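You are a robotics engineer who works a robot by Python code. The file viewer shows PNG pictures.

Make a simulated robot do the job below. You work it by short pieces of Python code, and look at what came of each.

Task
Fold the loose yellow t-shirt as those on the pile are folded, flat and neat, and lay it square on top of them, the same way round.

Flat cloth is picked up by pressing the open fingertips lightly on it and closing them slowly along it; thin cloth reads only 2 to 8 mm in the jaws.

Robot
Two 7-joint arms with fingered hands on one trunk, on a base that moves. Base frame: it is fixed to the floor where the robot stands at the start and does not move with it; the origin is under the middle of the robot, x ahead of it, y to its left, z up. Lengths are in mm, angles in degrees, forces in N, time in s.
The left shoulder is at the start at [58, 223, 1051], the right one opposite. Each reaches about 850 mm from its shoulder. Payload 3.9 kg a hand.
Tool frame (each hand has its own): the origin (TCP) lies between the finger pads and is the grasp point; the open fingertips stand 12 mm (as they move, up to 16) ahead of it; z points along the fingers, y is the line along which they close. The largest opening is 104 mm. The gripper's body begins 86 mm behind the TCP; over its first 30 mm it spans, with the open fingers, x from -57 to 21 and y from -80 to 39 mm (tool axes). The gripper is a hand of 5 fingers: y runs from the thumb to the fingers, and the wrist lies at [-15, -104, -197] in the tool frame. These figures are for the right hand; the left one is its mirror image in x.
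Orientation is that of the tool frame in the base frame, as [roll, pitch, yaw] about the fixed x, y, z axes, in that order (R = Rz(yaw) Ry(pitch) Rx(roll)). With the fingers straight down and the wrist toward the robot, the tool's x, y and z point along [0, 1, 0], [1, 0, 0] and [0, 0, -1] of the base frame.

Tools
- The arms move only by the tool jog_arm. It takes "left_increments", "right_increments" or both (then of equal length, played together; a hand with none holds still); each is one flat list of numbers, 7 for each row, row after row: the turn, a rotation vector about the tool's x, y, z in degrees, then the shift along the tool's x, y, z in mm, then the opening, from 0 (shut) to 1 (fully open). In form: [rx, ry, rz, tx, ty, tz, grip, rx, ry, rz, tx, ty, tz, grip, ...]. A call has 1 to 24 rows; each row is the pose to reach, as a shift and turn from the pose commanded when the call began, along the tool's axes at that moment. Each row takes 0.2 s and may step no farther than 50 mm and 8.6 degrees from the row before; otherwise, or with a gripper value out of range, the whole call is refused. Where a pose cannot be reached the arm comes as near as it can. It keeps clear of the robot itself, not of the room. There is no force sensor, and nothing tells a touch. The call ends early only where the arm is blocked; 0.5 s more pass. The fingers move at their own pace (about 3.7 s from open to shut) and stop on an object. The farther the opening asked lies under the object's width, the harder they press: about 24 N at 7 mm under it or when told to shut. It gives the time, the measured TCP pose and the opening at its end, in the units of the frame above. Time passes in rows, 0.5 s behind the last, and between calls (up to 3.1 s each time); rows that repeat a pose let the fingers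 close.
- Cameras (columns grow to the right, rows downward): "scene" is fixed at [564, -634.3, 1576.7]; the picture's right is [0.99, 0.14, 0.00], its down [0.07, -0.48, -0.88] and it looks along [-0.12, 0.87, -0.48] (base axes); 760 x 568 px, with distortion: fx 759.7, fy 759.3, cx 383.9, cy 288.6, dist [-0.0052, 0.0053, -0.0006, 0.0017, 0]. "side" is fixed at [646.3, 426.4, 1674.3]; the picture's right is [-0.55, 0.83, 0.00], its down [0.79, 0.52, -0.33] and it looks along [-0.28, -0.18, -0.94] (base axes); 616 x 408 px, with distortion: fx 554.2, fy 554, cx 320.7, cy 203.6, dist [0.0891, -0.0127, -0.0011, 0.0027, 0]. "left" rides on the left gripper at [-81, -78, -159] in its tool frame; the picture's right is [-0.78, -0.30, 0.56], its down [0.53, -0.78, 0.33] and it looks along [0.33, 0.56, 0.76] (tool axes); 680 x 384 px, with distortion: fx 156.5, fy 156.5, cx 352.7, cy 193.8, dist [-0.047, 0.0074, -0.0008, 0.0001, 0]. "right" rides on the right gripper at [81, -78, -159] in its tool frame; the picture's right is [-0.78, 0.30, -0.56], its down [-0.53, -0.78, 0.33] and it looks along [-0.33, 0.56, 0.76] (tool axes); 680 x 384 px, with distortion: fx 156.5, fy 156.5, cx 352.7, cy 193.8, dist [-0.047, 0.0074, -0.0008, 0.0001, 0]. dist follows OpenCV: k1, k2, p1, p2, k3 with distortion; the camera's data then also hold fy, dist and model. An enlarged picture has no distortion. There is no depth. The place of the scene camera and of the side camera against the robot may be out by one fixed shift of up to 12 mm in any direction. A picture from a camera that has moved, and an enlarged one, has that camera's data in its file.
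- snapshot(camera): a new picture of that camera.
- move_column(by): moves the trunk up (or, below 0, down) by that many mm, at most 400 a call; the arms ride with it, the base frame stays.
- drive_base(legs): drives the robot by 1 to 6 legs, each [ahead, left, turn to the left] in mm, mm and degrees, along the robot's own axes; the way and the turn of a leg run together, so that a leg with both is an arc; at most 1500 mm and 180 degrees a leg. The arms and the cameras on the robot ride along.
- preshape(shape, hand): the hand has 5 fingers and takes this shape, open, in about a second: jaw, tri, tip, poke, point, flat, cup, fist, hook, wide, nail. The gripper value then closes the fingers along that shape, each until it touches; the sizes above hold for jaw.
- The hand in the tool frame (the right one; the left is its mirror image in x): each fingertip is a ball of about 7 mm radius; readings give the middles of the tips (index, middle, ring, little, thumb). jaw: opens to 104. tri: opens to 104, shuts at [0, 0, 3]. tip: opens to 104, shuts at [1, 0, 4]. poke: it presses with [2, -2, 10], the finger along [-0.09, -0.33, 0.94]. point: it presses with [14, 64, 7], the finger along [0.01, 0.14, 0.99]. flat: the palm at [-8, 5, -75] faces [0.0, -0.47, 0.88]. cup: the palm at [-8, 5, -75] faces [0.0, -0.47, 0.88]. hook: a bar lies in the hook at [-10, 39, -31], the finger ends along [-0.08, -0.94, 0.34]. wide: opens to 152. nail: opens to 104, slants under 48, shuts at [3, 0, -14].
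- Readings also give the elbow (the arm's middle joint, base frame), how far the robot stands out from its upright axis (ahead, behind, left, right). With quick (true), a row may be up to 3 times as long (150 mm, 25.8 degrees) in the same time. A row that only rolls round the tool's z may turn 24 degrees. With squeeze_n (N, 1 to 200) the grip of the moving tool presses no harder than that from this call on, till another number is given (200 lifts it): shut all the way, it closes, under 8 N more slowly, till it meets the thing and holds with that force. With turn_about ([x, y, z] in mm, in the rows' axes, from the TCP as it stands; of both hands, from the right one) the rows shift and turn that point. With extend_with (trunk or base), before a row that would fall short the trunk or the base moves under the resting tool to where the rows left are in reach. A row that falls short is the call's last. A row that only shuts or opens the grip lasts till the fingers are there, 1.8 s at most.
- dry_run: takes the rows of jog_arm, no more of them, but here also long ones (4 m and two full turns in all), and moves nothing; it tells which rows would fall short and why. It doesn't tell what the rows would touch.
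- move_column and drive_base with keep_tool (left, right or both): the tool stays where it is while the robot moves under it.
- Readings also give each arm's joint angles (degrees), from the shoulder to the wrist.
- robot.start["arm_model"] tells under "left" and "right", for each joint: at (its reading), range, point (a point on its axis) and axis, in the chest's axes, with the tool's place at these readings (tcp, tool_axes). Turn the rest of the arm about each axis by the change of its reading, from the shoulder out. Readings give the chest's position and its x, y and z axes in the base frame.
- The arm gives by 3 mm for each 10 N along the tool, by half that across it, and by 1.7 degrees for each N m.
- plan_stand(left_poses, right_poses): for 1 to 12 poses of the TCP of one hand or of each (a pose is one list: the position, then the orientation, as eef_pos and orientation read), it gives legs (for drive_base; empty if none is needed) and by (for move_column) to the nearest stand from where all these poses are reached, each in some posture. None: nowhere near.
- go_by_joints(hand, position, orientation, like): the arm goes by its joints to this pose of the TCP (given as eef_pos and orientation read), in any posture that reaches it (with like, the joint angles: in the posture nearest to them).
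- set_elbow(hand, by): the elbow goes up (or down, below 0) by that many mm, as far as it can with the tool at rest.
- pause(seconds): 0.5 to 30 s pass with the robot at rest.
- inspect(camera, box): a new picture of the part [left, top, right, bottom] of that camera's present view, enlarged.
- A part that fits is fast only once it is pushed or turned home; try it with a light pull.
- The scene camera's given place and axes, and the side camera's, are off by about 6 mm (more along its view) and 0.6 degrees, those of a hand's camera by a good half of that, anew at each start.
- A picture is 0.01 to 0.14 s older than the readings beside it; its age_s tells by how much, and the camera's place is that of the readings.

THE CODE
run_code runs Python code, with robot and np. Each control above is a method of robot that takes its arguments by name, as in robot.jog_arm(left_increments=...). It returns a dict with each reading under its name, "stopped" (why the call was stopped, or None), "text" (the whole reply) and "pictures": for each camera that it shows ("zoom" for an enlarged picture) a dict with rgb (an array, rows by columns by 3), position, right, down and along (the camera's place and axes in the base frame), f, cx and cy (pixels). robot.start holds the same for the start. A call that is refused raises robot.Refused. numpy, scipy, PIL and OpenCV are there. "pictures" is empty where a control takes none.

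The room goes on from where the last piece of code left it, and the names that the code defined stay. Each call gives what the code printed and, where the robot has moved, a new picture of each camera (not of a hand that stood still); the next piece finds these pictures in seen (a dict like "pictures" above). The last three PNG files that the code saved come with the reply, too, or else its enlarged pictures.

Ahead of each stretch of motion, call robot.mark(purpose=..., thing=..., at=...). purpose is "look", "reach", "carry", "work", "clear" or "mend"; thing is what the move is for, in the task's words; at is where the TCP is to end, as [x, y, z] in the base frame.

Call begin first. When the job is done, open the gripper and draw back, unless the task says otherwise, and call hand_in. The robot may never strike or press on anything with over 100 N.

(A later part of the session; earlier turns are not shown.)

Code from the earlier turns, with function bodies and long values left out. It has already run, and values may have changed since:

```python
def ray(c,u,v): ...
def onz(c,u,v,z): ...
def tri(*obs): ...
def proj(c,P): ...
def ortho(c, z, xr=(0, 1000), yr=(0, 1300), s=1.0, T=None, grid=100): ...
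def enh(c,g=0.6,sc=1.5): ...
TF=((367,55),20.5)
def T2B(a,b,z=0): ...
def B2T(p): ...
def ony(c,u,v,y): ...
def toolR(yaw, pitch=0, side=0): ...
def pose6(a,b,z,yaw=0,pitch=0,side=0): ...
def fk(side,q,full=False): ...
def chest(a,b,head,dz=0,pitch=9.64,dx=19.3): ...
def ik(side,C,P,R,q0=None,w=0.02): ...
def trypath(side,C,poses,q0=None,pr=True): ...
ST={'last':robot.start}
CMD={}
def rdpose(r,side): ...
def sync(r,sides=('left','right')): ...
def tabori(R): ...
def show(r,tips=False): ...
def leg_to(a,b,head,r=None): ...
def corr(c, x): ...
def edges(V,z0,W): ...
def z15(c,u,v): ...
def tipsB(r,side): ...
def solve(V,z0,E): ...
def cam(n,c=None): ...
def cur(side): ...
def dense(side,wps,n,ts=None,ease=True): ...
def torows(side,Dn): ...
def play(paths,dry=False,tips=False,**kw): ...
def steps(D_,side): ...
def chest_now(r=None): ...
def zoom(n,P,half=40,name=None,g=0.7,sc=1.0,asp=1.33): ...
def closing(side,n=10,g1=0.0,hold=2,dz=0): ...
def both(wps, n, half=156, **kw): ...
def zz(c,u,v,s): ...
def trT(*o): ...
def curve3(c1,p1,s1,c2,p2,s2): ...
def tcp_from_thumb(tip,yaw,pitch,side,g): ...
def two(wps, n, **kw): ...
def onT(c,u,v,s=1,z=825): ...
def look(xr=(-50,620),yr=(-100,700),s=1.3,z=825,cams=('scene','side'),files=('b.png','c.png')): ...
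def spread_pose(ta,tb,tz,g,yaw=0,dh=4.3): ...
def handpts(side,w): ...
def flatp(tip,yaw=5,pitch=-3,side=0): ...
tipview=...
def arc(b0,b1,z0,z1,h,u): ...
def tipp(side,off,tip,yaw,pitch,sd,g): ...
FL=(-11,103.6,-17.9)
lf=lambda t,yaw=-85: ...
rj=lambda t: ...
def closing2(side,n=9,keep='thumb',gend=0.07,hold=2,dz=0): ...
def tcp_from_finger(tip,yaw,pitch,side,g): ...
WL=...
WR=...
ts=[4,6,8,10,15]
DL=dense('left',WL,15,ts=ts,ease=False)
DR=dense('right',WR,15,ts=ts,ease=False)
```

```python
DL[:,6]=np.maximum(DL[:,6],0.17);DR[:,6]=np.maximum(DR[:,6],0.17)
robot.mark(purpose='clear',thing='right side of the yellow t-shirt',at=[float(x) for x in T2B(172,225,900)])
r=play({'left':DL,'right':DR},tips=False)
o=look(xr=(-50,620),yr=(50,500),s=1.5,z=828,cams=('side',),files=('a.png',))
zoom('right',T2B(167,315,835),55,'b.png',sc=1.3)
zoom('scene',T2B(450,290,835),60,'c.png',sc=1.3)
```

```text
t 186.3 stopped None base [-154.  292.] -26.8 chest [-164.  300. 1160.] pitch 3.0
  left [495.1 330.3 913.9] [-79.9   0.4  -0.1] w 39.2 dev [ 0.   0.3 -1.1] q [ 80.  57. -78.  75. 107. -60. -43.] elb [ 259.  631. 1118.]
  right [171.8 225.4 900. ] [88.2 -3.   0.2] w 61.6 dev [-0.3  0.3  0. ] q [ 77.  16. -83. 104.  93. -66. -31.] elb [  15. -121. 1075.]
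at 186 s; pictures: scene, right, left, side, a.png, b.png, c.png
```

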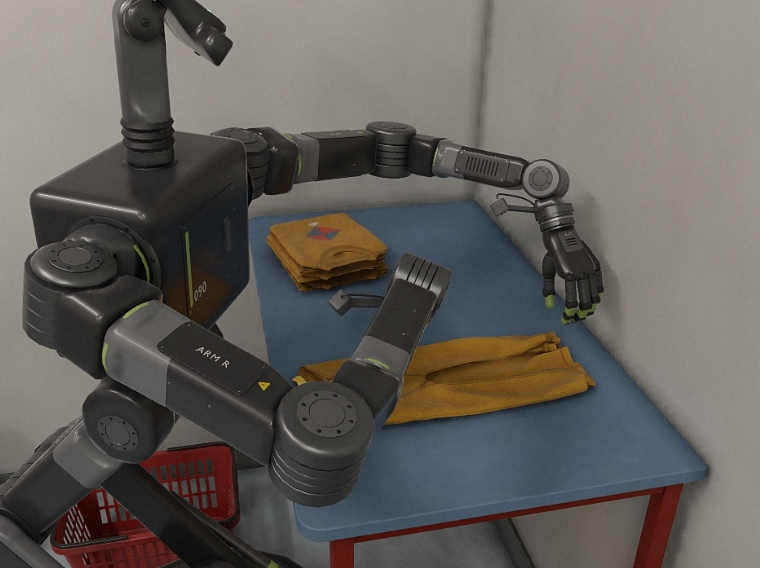

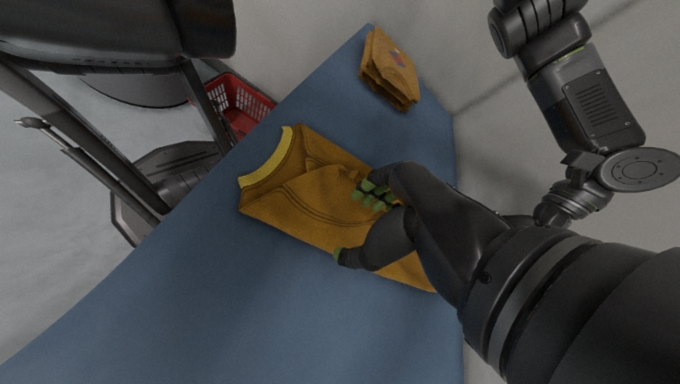

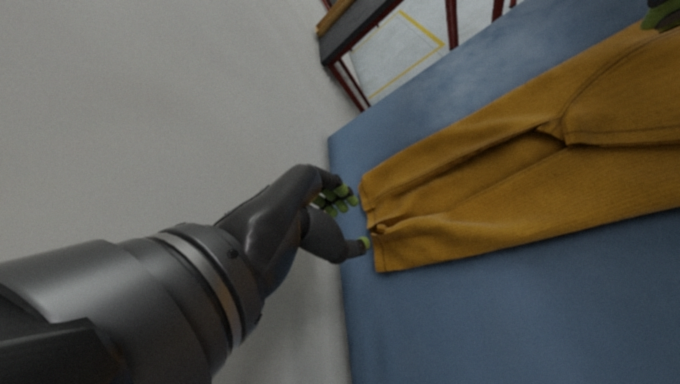

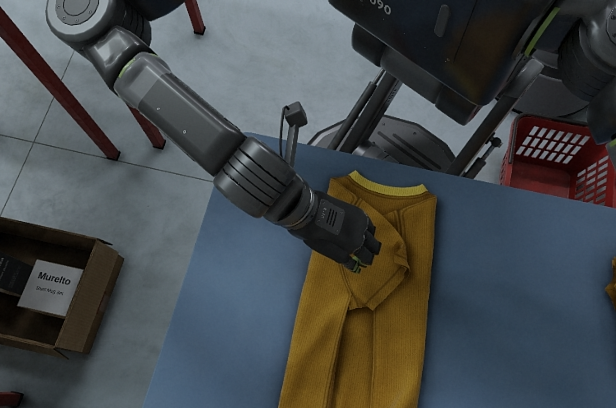

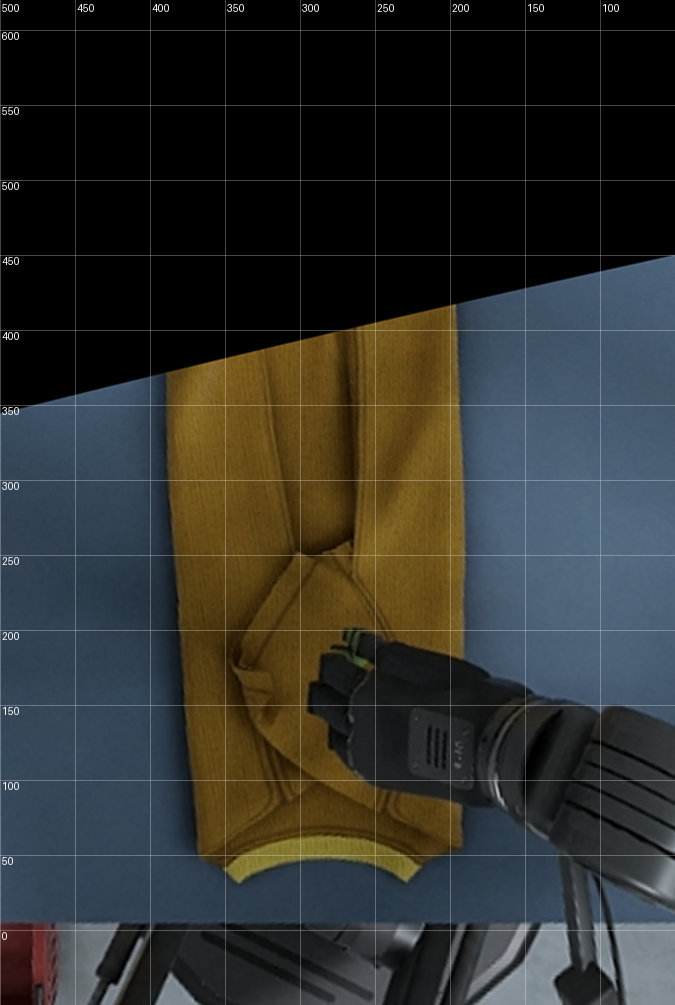

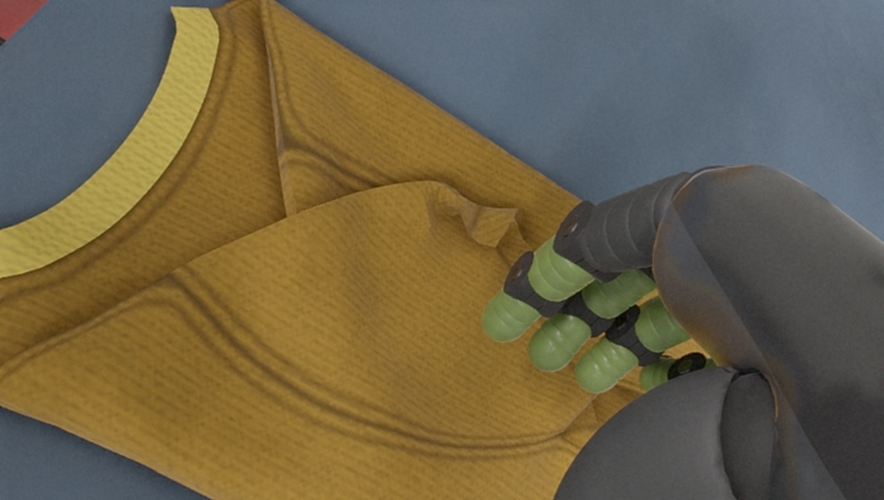

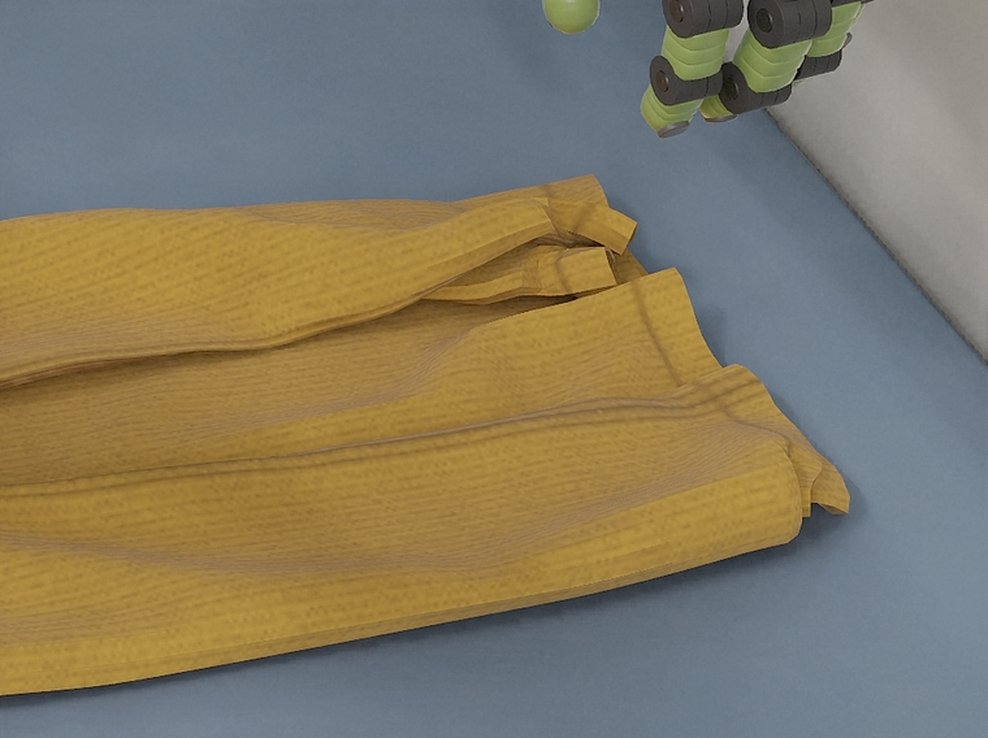

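```python
ZA=zoom('left',T2B(490,295,830),62,'a.png',sc=1.4)
ZB=zoom('scene',T2B(490,295,830),42,None)
ortho(ZB,828,xr=(380,580),yr=(160,420),s=4,T=TF,grid=50).save('b.png')
ZC=zoom('left',T2B(480,295,830),110,None)
ortho(ZC,828,xr=(380,580),yr=(160,420),s=4,T=TF,grid=50).save('c.png')
```

```text
at 186 s; pictures: a.png, b.png, c.png
```

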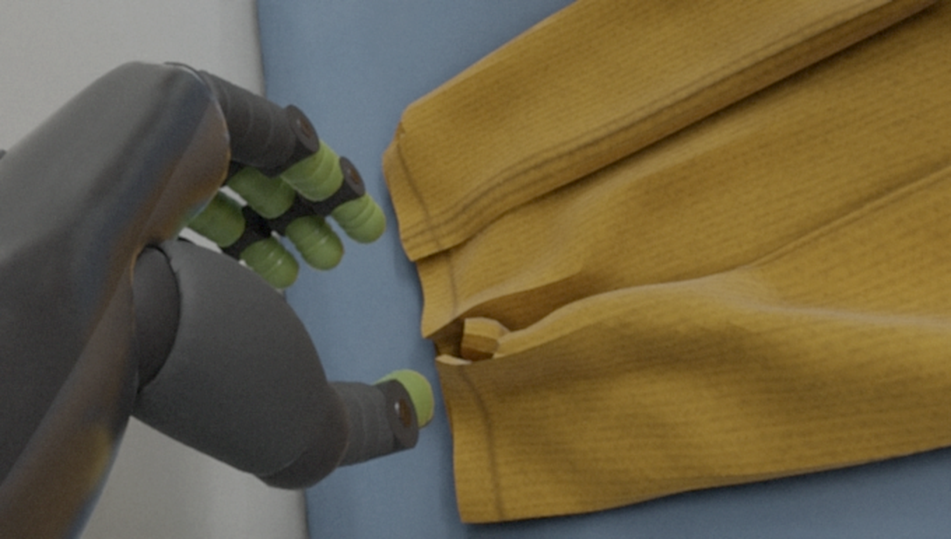

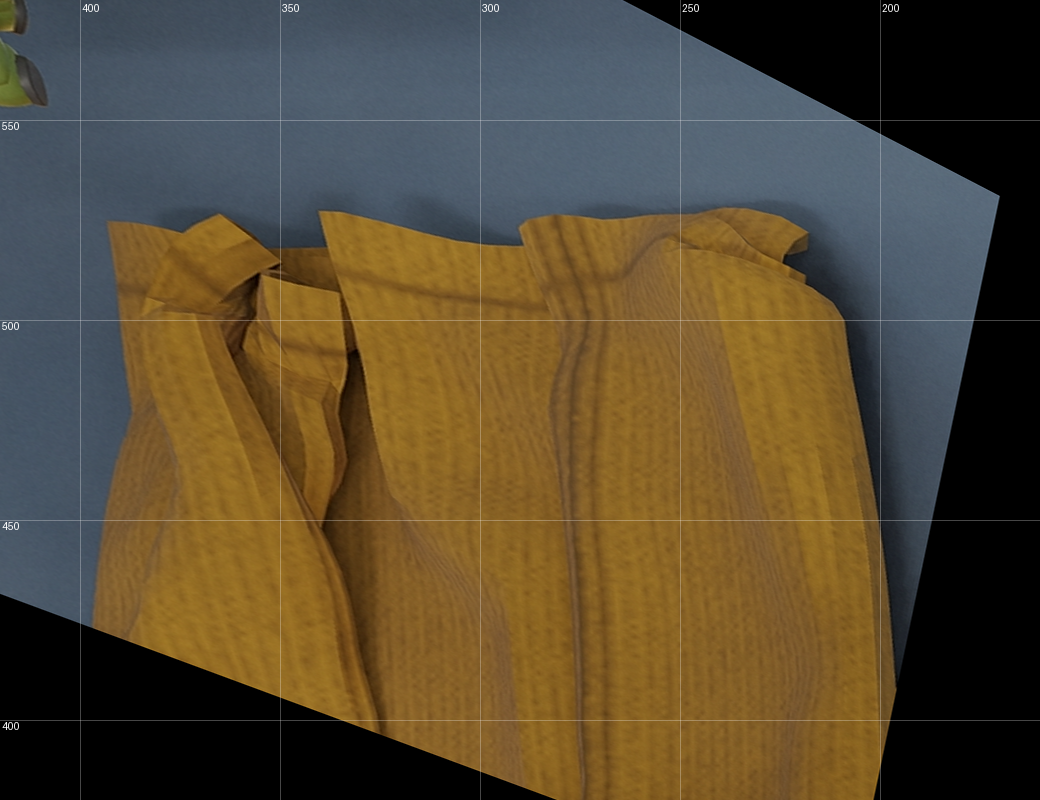

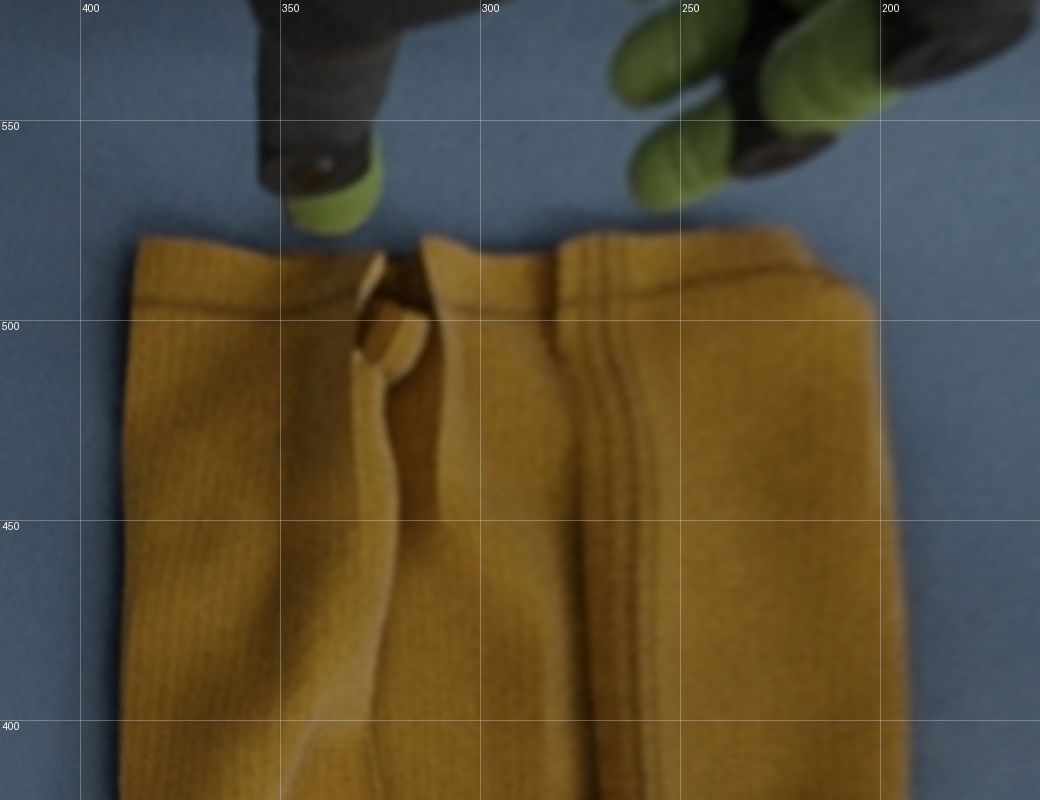

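```python
robot.mark(purpose='work',thing='smooth the right sleeve of the yellow t-shirt',at=[float(x) for x in T2B(165,270,822)])
r=robot.preshape(shape='flat',hand='right');CMD['right'][2]=1.0;show(r,True)
print(np.round([B2T(x) for x in tipsB(r,'right')],1))
ZD=zoom('side',T2B(165,325,840),36,'a.png',sc=1.3);ZE=zoom('right',T2B(165,330,835),40,'b.png',sc=1.3)
ZF=zoom('left',T2B(165,325,835),40,'c.png',sc=1.3)
```

```text
t 187.2 stopped None base [-154.  292.] -26.8 chest [-163.  300. 1160.] pitch 3.0
  left [494.8 330.6 913.9] [-80.    0.3  -0.2] w 39.2 dev [-0.4  0.5 -1.1] q [ 80.  57. -78.  75. 107. -60. -43.] elb [ 258.  632. 1118.]
    tips [[-5.3, 28.1, 4.0], [10.7, 27.8, 3.8], [26.6, 29.4, 0.1], [43.1, 28.9, -12.2], [-0.1, -28.0, 3.4]]
  right [172.  225.3 899.5] [88.1 -3.1  0.2] w 96.0 dev [-0.1  0.3 -0.5] q [ 77.  16. -83. 104.  93. -67. -31.] elb [  15. -121. 1075.]
    tips [[11.8, 95.3, -21.8], [-10.4, 102.2, -15.8], [-31.7, 95.2, -20.9], [-52.6, 72.4, -32.3], [44.9, 54.7, -46.5]]
[[163.5 322.  916.2]
 [185.8 327.8 909.7]
 [206.9 320.4 915.1]
 [227.1 297.6 927.7]
 [129.2 283.9 943.1]]
Traceback (most recent call last):
  File "code85", line 5, in <module>
    ZF=zoom('left',T2B(165,325,835),40,'c.png',sc=1.3)
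  File "code18", line 6, in zoom
    z=robot.inspect(camera=n,box=[int(x) for x in box])['pictures']['zoom']
      ~~~~~~~~~~~~~^^^^^^^^^^^^^^^^^^^^^^^^^^^^^^^^^^^^
Refused: 744 is not a number from 0 to 680
at 187 s; pictures: scene, right, side, a.png, b.png
```

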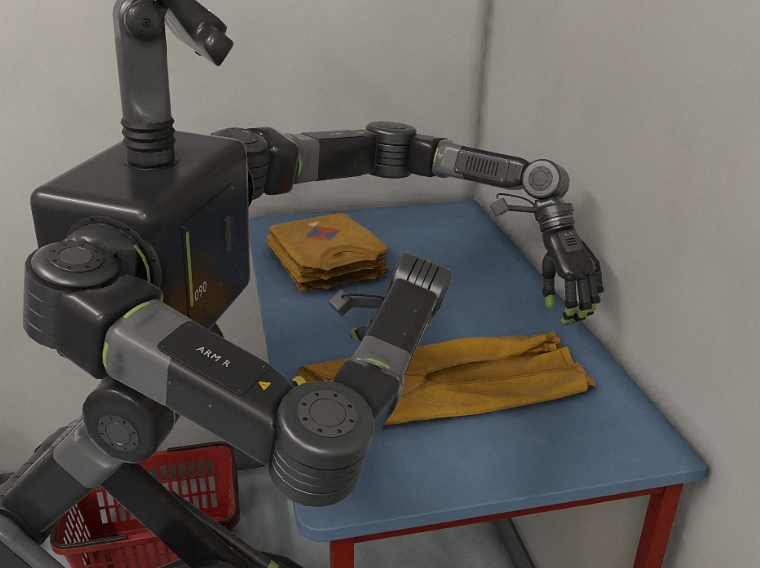

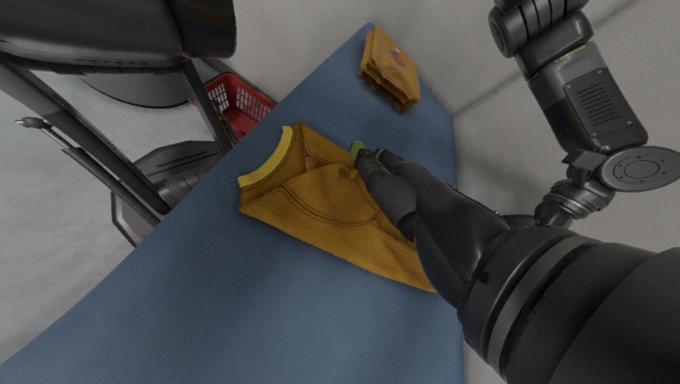

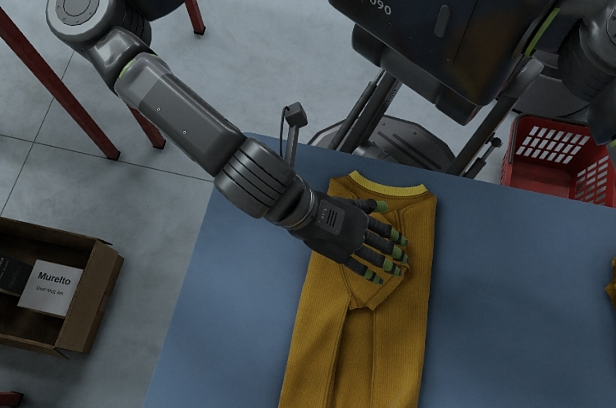

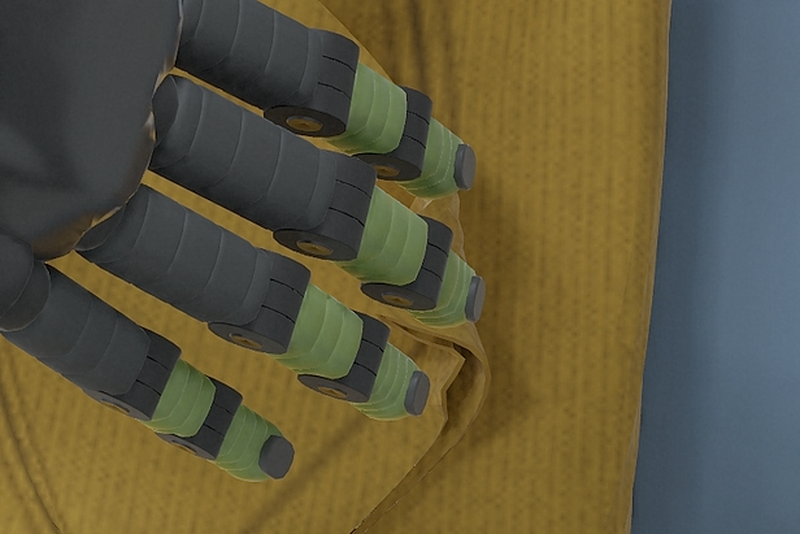

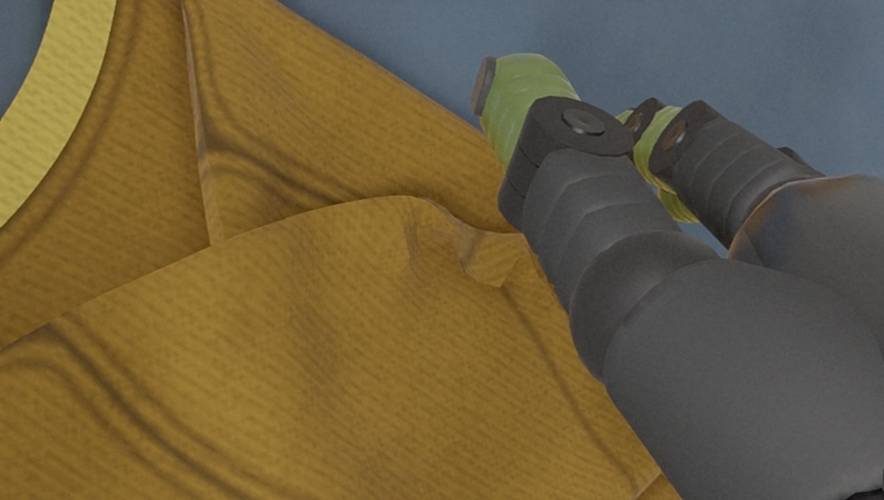

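```python
fp=lambda tip,yaw=90,pitch=5,sd=0:tipp('right',FL,tip,yaw,pitch,sd,1.0)
W=[fp((163,296,856)),fp((161,306,841)),fp((161,325,838)),fp((162,350,836.5)),fp((163,371,835.5)),fp((163,374,833)),fp((163,374,846)),fp((175,330,905),88,0)]
ts=[4,6,8,11,14,16,18,22]
DR=dense('right',W,22,ts=ts,ease=False);print(steps(DR,'right'))
r=play({'right':DR},dry=True)
if 'every row' in r['text']:
    r=play({'right':DR},tips=True)
    zoom('right',T2B(165,330,835),55,'b.png',sc=1.3);zoom('side',T2B(165,325,840),50,'a.png',sc=1.3)
```

```text
(np.float64(28.8), np.float64(3.2))
every row is in reach
right fingertips at the last pose, as now bent (base frame): [[396.0, 410.0, 910.0], [416.0, 424.0, 903.0], [438.0, 424.0, 909.0], [465.0, 409.0, 919.0], [378.0, 361.0, 933.0]]
t 192.2 stopped None base [-154.  292.] -26.8 chest [-164.  300. 1160.] pitch 3.0
  left [494.8 330.6 913.8] [-80.    0.3  -0.2] w 39.2 dev [-0.4  0.5 -1.2] q [ 80.  57. -78.  75. 107. -60. -43.] elb [ 258.  632. 1118.]
    tips [[-5.3, 28.1, 4.0], [10.7, 27.8, 3.8], [26.6, 29.4, 0.1], [43.1, 28.9, -12.2], [-0.1, -28.0, 3.4]]
  right [160.7 227.3 886.7] [87.8 -0.1  0.1] w 0.0 dev [ 0.1  0.5 -0.4] q [ 74.  18. -82. 107.  91. -64. -32.] elb [   0. -128. 1058.]
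    tips [[11.3, 93.1, -20.3], [-10.7, 106.5, -20.3], [-32.9, 97.0, -23.8], [-54.0, 72.9, -32.9], [39.7, 56.3, -46.2]]
at 192 s; pictures: scene, right, side, b.png, a.png
```

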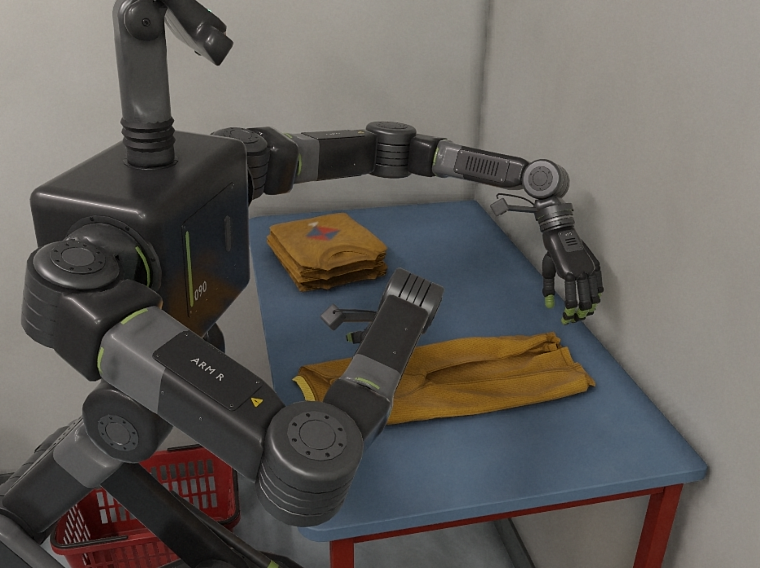

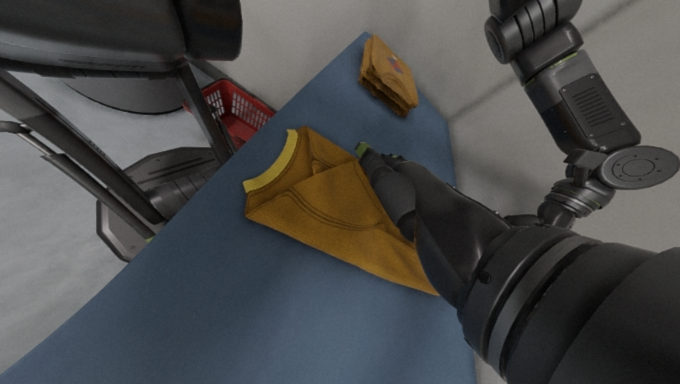

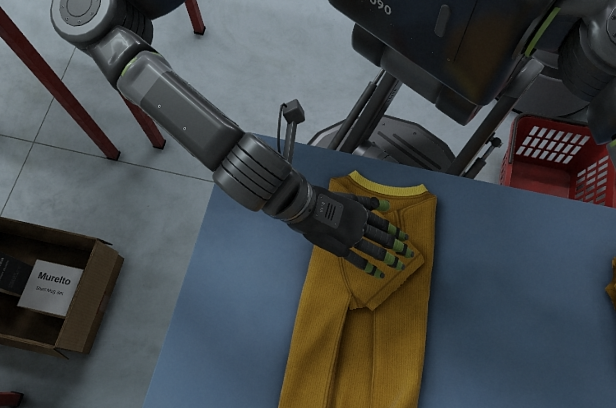

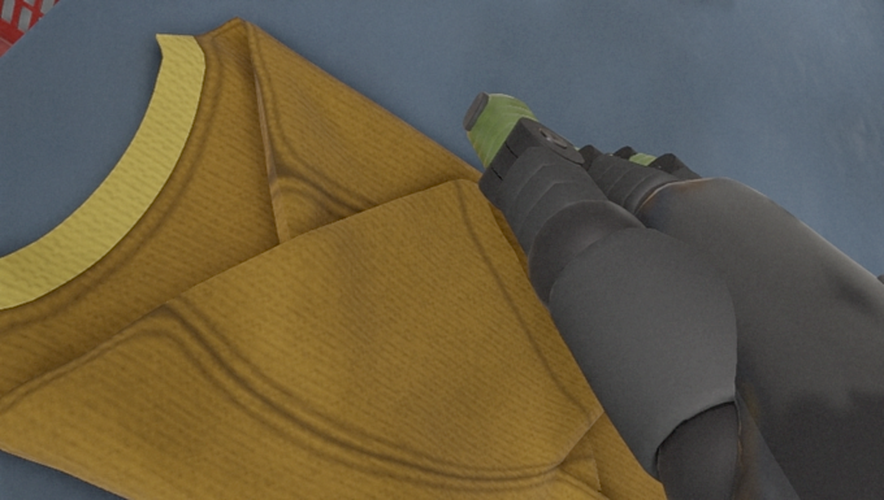

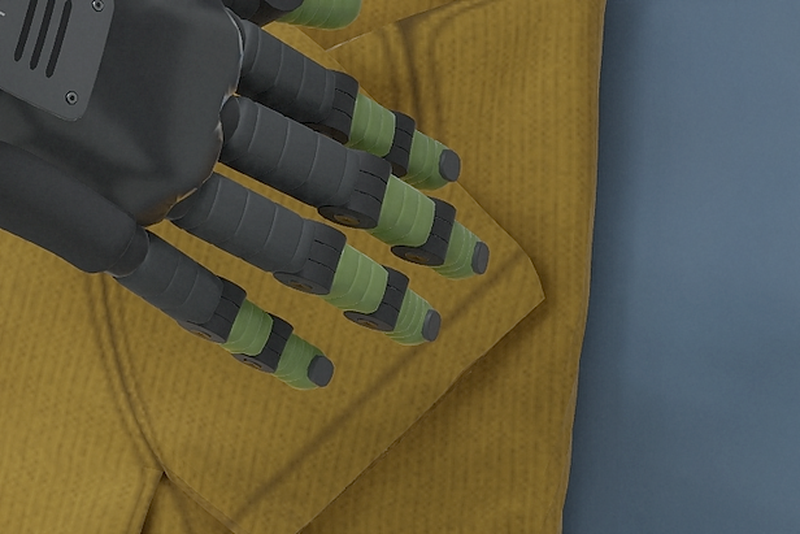

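```python
r=ST['last'];ql=np.array(r['left_joint angles']);qr=np.array(r['right_joint angles'])
for ba in (-240,-280):
    print('base',ba)
    C=chest(ba,292,0,103,3,-12)
    P=[(505,222,832,14,0,6),(400,216,942,12,5,8),(275,214,1022,10,10,10),(150,212,957,5,18,12),(83,212,848,0,25,14),(40,200,900,0,15,14)]
    trypath('right',C,P,qr)
    trypath('left',C,[(a,586-b,z,-y,p,-s) for a,b,z,y,p,s in P],ql)
```

```text
base -240
right (505, 222, 832, 14, 0, 6) err 8 2 [ 80.  -5. -82.   7.  87. -40.  -3.] elb [ 104.  116. 1089.] wr [ 397.  161. 1025.]
right (400, 216, 942, 12, 5, 8) err 0 0 [ 83.  28. -80.  79.  58. -57.  47.] elb [  82.  -70. 1111.] wr [ 291.  149. 1125.]
right (275, 214, 1022, 10, 10, 10) err 0 0 [ 87.  42. -76. 115.  52. -72.  68.] elb [  44. -136. 1133.] wr [ 149.  142. 1193.]
right (150, 212, 957, 5, 18, 12) err 3 1 [ 71.  46. -81. 144.  21. -85.  91.] elb [  11. -157. 1070.] wr [   2.  144. 1106.]
right (83, 212, 848, 0, 25, 14) err 0 0 [  48.   45. -102.  144.  -27.  -90.  102.] elb [ -41. -149.  981.] wr [-91. 150. 974.]
right (40, 200, 900, 0, 15, 14) err 58 10 [  33.   27.  -76.  144.  -16. -111.   77.] elb [-59. -62. 898.] wr [ -79.  210. 1030.]
left (505, 364, 832, -14, 0, -6) err 8 2 [ 80.  -5. -88.   7.  94. -39.  -4.] elb [ 104.  467. 1089.] wr [ 397.  425. 1025.]
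left (400, 370, 942, -12, 5, -8) err 0 0 [ 87.  29. -86.  79.  61. -53.  49.] elb [  81.  655. 1129.] wr [ 291.  437. 1125.]
left (275, 372, 1022, -10, 10, -10) err 0 0 [ 91.  43. -82. 115.  53. -68.  70.] elb [  39.  723. 1155.] wr [ 149.  444. 1193.]
left (150, 374, 957, -5, 18, -12) err 4 1 [ 78.  48. -89. 144.  22. -82.  96.] elb [  12.  744. 1101.] wr [   3.  442. 1106.]
left (83, 374, 848, 0, 25, -14) err 0 0 [  54.   45. -109.  144.  -26.  -91.  107.] elb [ -25.  731. 1001.] wr [-91. 436. 974.]
left (40, 386, 900, 0, 15, -14) err 61 10 [ 103.    7. -136.  144.   27. -100.  156.] elb [ 111.  536. 1203.] wr [ -76.  375. 1028.]
base -280
right (505, 222, 832, 14, 0, 6) err 33 7 [ 80.  -5. -81.   7.  86. -34.  -3.] elb [  64.  115. 1086.] wr [ 356.  159. 1020.]
right (400, 216, 942, 12, 5, 8) err 0 0 [ 87.  23. -85.  66.  65. -51.  40.] elb [  55.  -41. 1126.] wr [ 291.  149. 1125.]
right (275, 214, 1022, 10, 10, 10) err 0 0 [ 90.  39. -80. 106.  54. -66.  65.] elb [  13. -125. 1149.] wr [ 149.  142. 1193.]
right (150, 212, 957, 5, 18, 12) err 0 0 [ 75.  47. -83. 137.  23. -78.  90.] elb [ -26. -159. 1086.] wr [  -3.  143. 1105.]
right (83, 212, 848, 0, 25, 14) err 0 0 [ 53.  45. -99. 139. -20. -84. 103.] elb [ -68. -152.  998.] wr [-91. 150. 974.]
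right (40, 200, 900, 0, 15, 14) err 39 4 [ 58.  42. -86. 144.   9. -93.  96.] elb [ -42. -137. 1011.] wr [ -70.  162. 1047.]
left (505, 364, 832, -14, 0, -6) err 32 7 [ 80.  -4. -87.   7.  92. -34.  -3.] elb [  64.  468. 1087.] wr [ 357.  427. 1020.]
left (400, 370, 942, -12, 5, -8) err 0 0 [ 90.  24. -91.  66.  69. -48.  41.] elb [  55.  626. 1142.] wr [ 291.  437. 1125.]
left (275, 372, 1022, -10, 10, -10) err 0 0 [ 95.  41. -86. 106.  56. -62.  67.] elb [   8.  711. 1169.] wr [ 149.  444. 1193.]
left (150, 374, 957, -5, 18, -12) err 0 0 [ 80.  49. -89. 138.  23. -76.  93.] elb [ -27.  745. 1106.] wr [  -3.  443. 1105.]
left (83, 374, 848, 0, 25, -14) err 0 0 [  57.   46. -104.  139.  -20.  -84.  107.] elb [ -60.  735. 1014.] wr [-91. 436. 974.]
left (40, 386, 900, 0, 15, -14) err 41 4 [  98.   35. -127.  144.   15.  -83.  130.] elb [  25.  686. 1172.] wr [ -67.  427. 1047.]
at 192 s; pictures: none, as the robot has not moved
```

```python
robot.mark(purpose='reach',thing='hem of the yellow t-shirt',at=[float(x) for x in T2B(505,222,832)])
leg=leg_to(-195,293,0);print(leg)
r=robot.drive_base(legs=[leg]);sync(r);show(r)
r=robot.preshape(shape='jaw',hand='right');CMD['right'][2]=1.0;show(r,True)
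o=look(xr=(-50,620),yr=(50,500),s=1.5,z=828,cams=('scene','side'),files=('a.png','b.png'))
ZB=zoom('scene',T2B(470,295,830),55,'c.png',sc=1.3)
```

```text
[-40.21951336231507, -8.053907947188316, 26.8]
t 194.3 stopped None base [-191.  294.] 0.0 chest [-207.  295. 1160.] pitch 3.0
  left [368.8 616.8 914.2] [-53.4   0.4  -0.1] w 39.5 dev [0. 0. 0.] q [ 80.  57. -78.  75. 107. -60. -43.] elb [  23.  780. 1118.]
  right [115.8 374.9 887.2] [ 1.144e+02 -1.000e-01  1.000e-01] w 0.0 dev [0. 0. 0.] q [ 74.  18. -82. 107.  91. -64. -32.] elb [ 132.  -14. 1058.]
t 195.2 stopped None base [-191.  294.] 0.0 chest [-206.  295. 1160.] pitch 3.0
  left [369.1 616.7 913.9] [-53.4   0.3  -0.2] w 39.5 dev [ 0.4  0.  -0.3] q [ 80.  57. -78.  75. 107. -60. -43.] elb [  23.  780. 1118.]
    tips [[-5.3, 28.1, 4.0], [10.7, 27.8, 3.8], [26.6, 29.4, 0.1], [43.1, 28.9, -12.2], [-0.1, -28.0, 3.4]]
  right [116.2 374.8 887. ] [ 1.144e+02 -1.000e-01  1.000e-01] w 98.8 dev [ 0.4  0.1 -0.2] q [ 74.  18. -82. 107.  92. -64. -32.] elb [ 132.  -14. 1058.]
    tips [[5.9, 55.3, 3.8], [-11.0, 60.3, 3.2], [-27.2, 65.1, -2.0], [-43.9, 59.4, -22.2], [9.1, -51.7, 4.2]]
at 195 s; pictures: scene, right, left, side, a.png, b.png, c.png
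```

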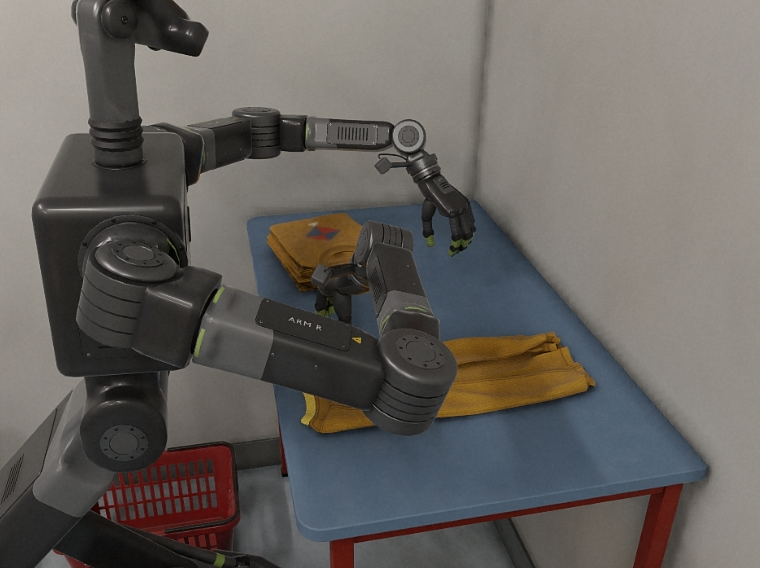

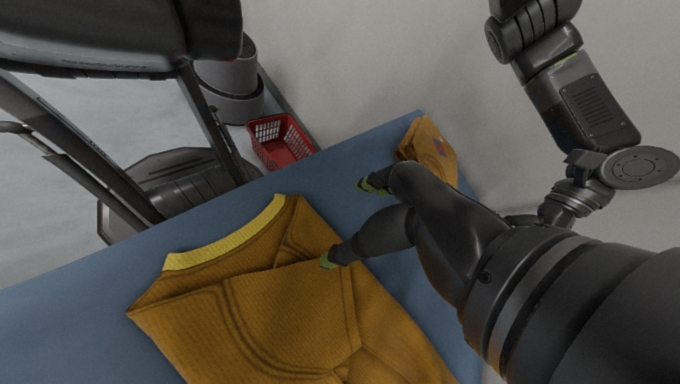

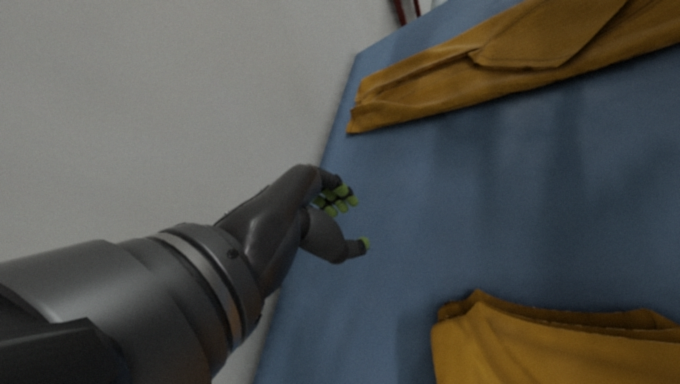

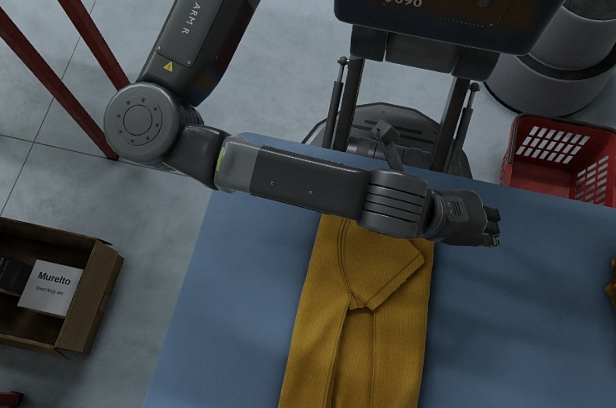

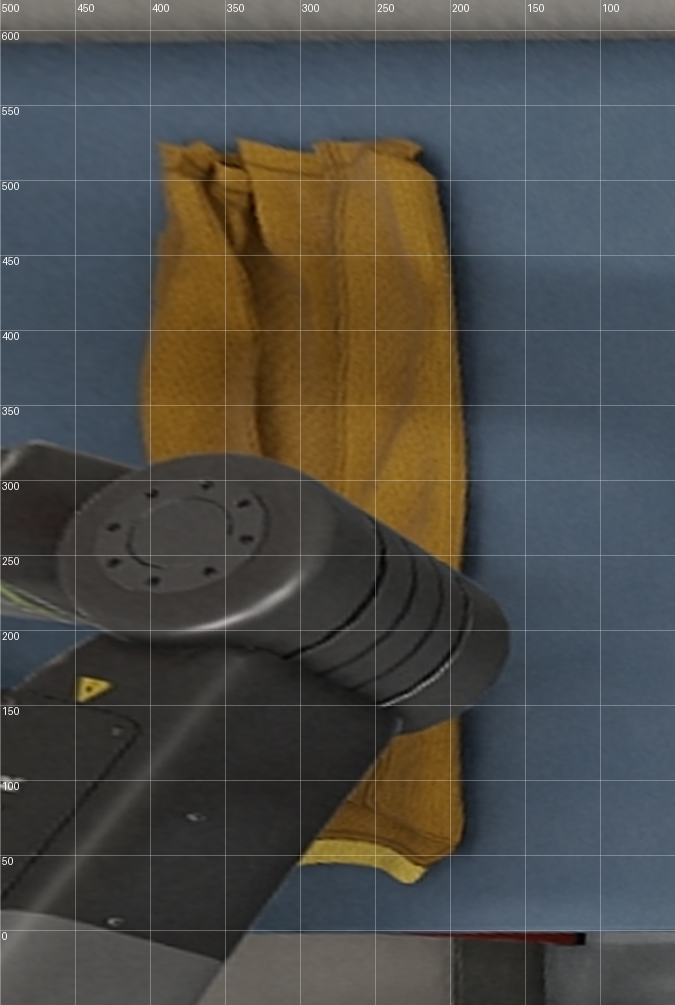

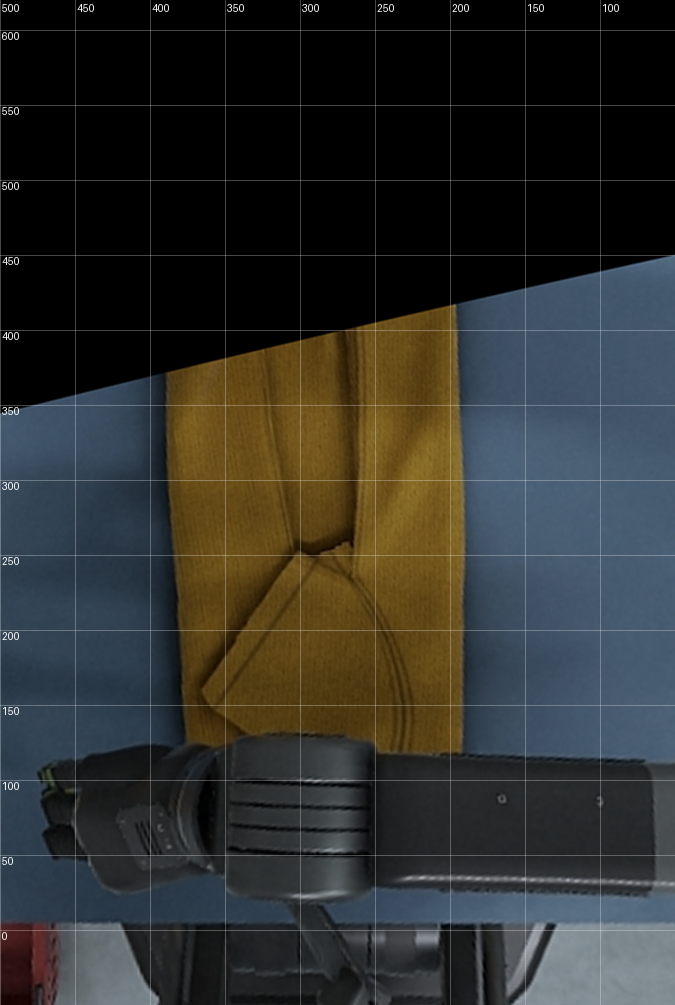

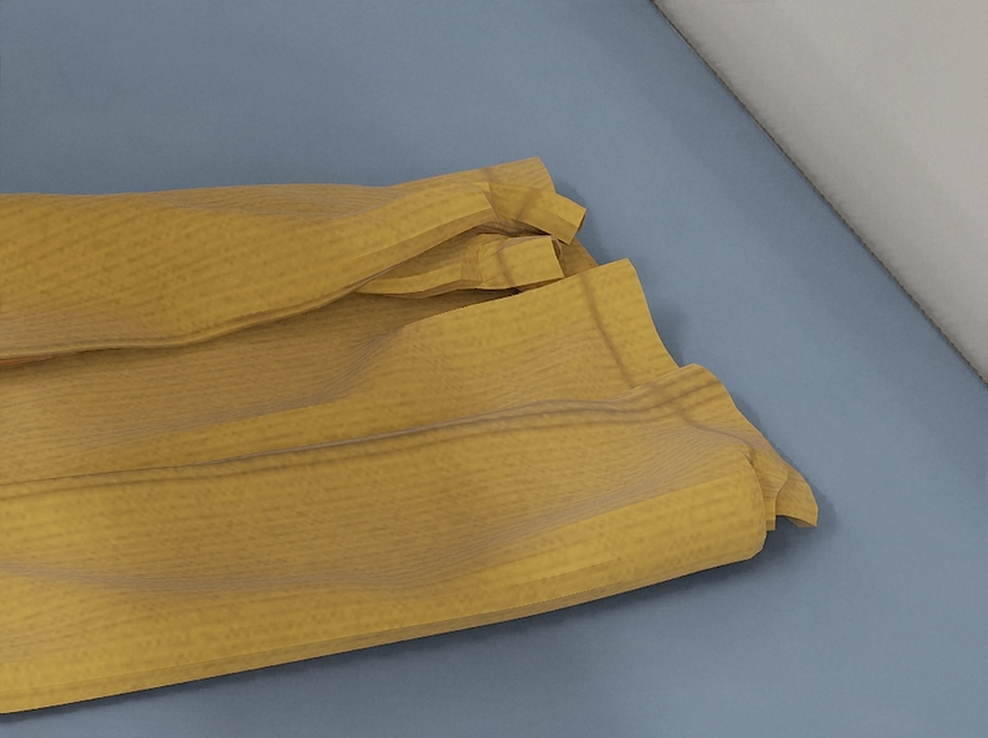

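```python
wr=tcp_from_thumb((478,225,831),14,-2,8,0.46);wl=tcp_from_thumb((476,369,831),-14,-2,-8,0.46);print(np.round(wr,1),np.round(wl,1))
hl=list(wl);hl[2]=866;hr=list(wr);hr[2]=866
DR=dense('right',[(300,265,915,65,0,3,0.55),(470,228,895,22,-2,7,0.46),hr],17,ts=[0.45,0.82,1])
DL=dense('left',[(430,500,920,-38,0,-3,0.46),(490,385,895,-19,-2,-7,0.46),hl],17,ts=[0.45,0.82,1])
print(steps(DL,'left'),steps(DR,'right'))
r=play({'left':DL,'right':DR},dry=True)
```

```text
[ 5.087e+02  2.322e+02  8.329e+02  1.400e+01 -2.000e+00  8.000e+00
  5.000e-01] [ 5.067e+02  3.618e+02  8.329e+02 -1.400e+01 -2.000e+00 -8.000e+00
  5.000e-01]
(np.float64(29.3), np.float64(4.3)) (np.float64(39.2), np.float64(9.9))
every row is in reach
left fingertips at the last pose, as now bent (base frame): [[743.0, 568.0, 862.0], [741.0, 585.0, 859.0], [740.0, 602.0, 861.0], [739.0, 619.0, 871.0], [686.0, 568.0, 864.0]]
right fingertips at the last pose, as now bent (base frame): [[804.0, 487.0, 861.0], [817.0, 476.0, 860.0], [831.0, 465.0, 862.0], [838.0, 447.0, 879.0], [715.0, 430.0, 865.0]]
at 195 s; pictures: scene, side
```

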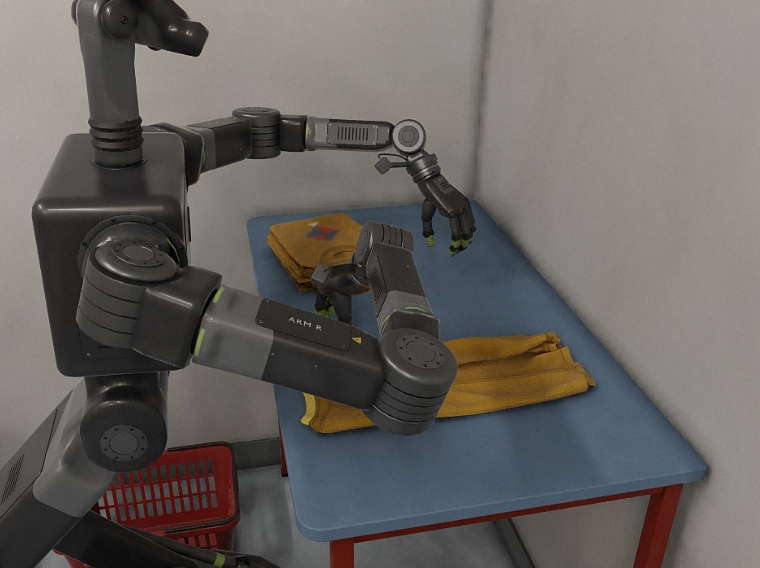

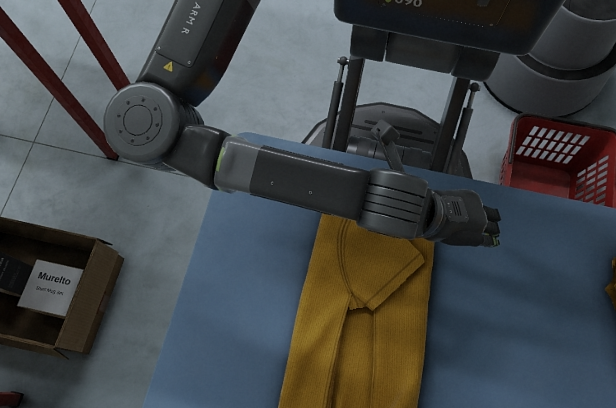

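```python
DR=dense('right',[(300,265,915,65,0,3,0.55),(470,228,895,22,-2,7,0.46),hr],21,ts=[0.45,0.82,1])
DL=dense('left',[(430,500,920,-38,0,-3,0.46),(490,385,895,-19,-2,-7,0.46),hl],21,ts=[0.45,0.82,1])
print(steps(DL,'left'),steps(DR,'right'))
r=play({'left':DL,'right':DR},tips=True)
tipview('left',name='a.png',half=75,z=830);tipview('right',name='b.png',half=75,z=830)
zoom('scene',T2B(500,295,850),55,'c.png',sc=1.3)
```

```text
(np.float64(23.6), np.float64(3.5)) (np.float64(31.7), np.float64(8.0))
t 200.7 stopped None base [-191.  294.] 0.0 chest [-204.  294. 1160.] pitch 3.1
  left [506.9 360.8 865.6] [-14.   -2.2  -7.9] w 45.9 dev [ 0.5 -0.8 -0.4] q [ 84.  12. -89.  42.  79. -47.  22.] elb [ 153.  563. 1105.]
    tips [[-5.7, 29.7, 3.1], [11.5, 31.2, 4.5], [27.6, 30.9, 0.4], [42.3, 33.5, -11.7], [0.0, -30.8, 3.1]]
  right [508.9 232.7 866.7] [14.  -2.1  8. ] w 48.2 dev [0.1 0.5 0.7] q [ 80.  10. -77.  40.  70. -51.  20.] elb [ 150.   35. 1088.]
    tips [[5.2, 31.0, 3.8], [-10.0, 31.4, 4.1], [-26.6, 32.2, 0.3], [-43.0, 34.0, -11.7], [0.2, -31.7, 3.1]]
at 201 s; pictures: scene, right, left, side, a.png, b.png, c.png
```

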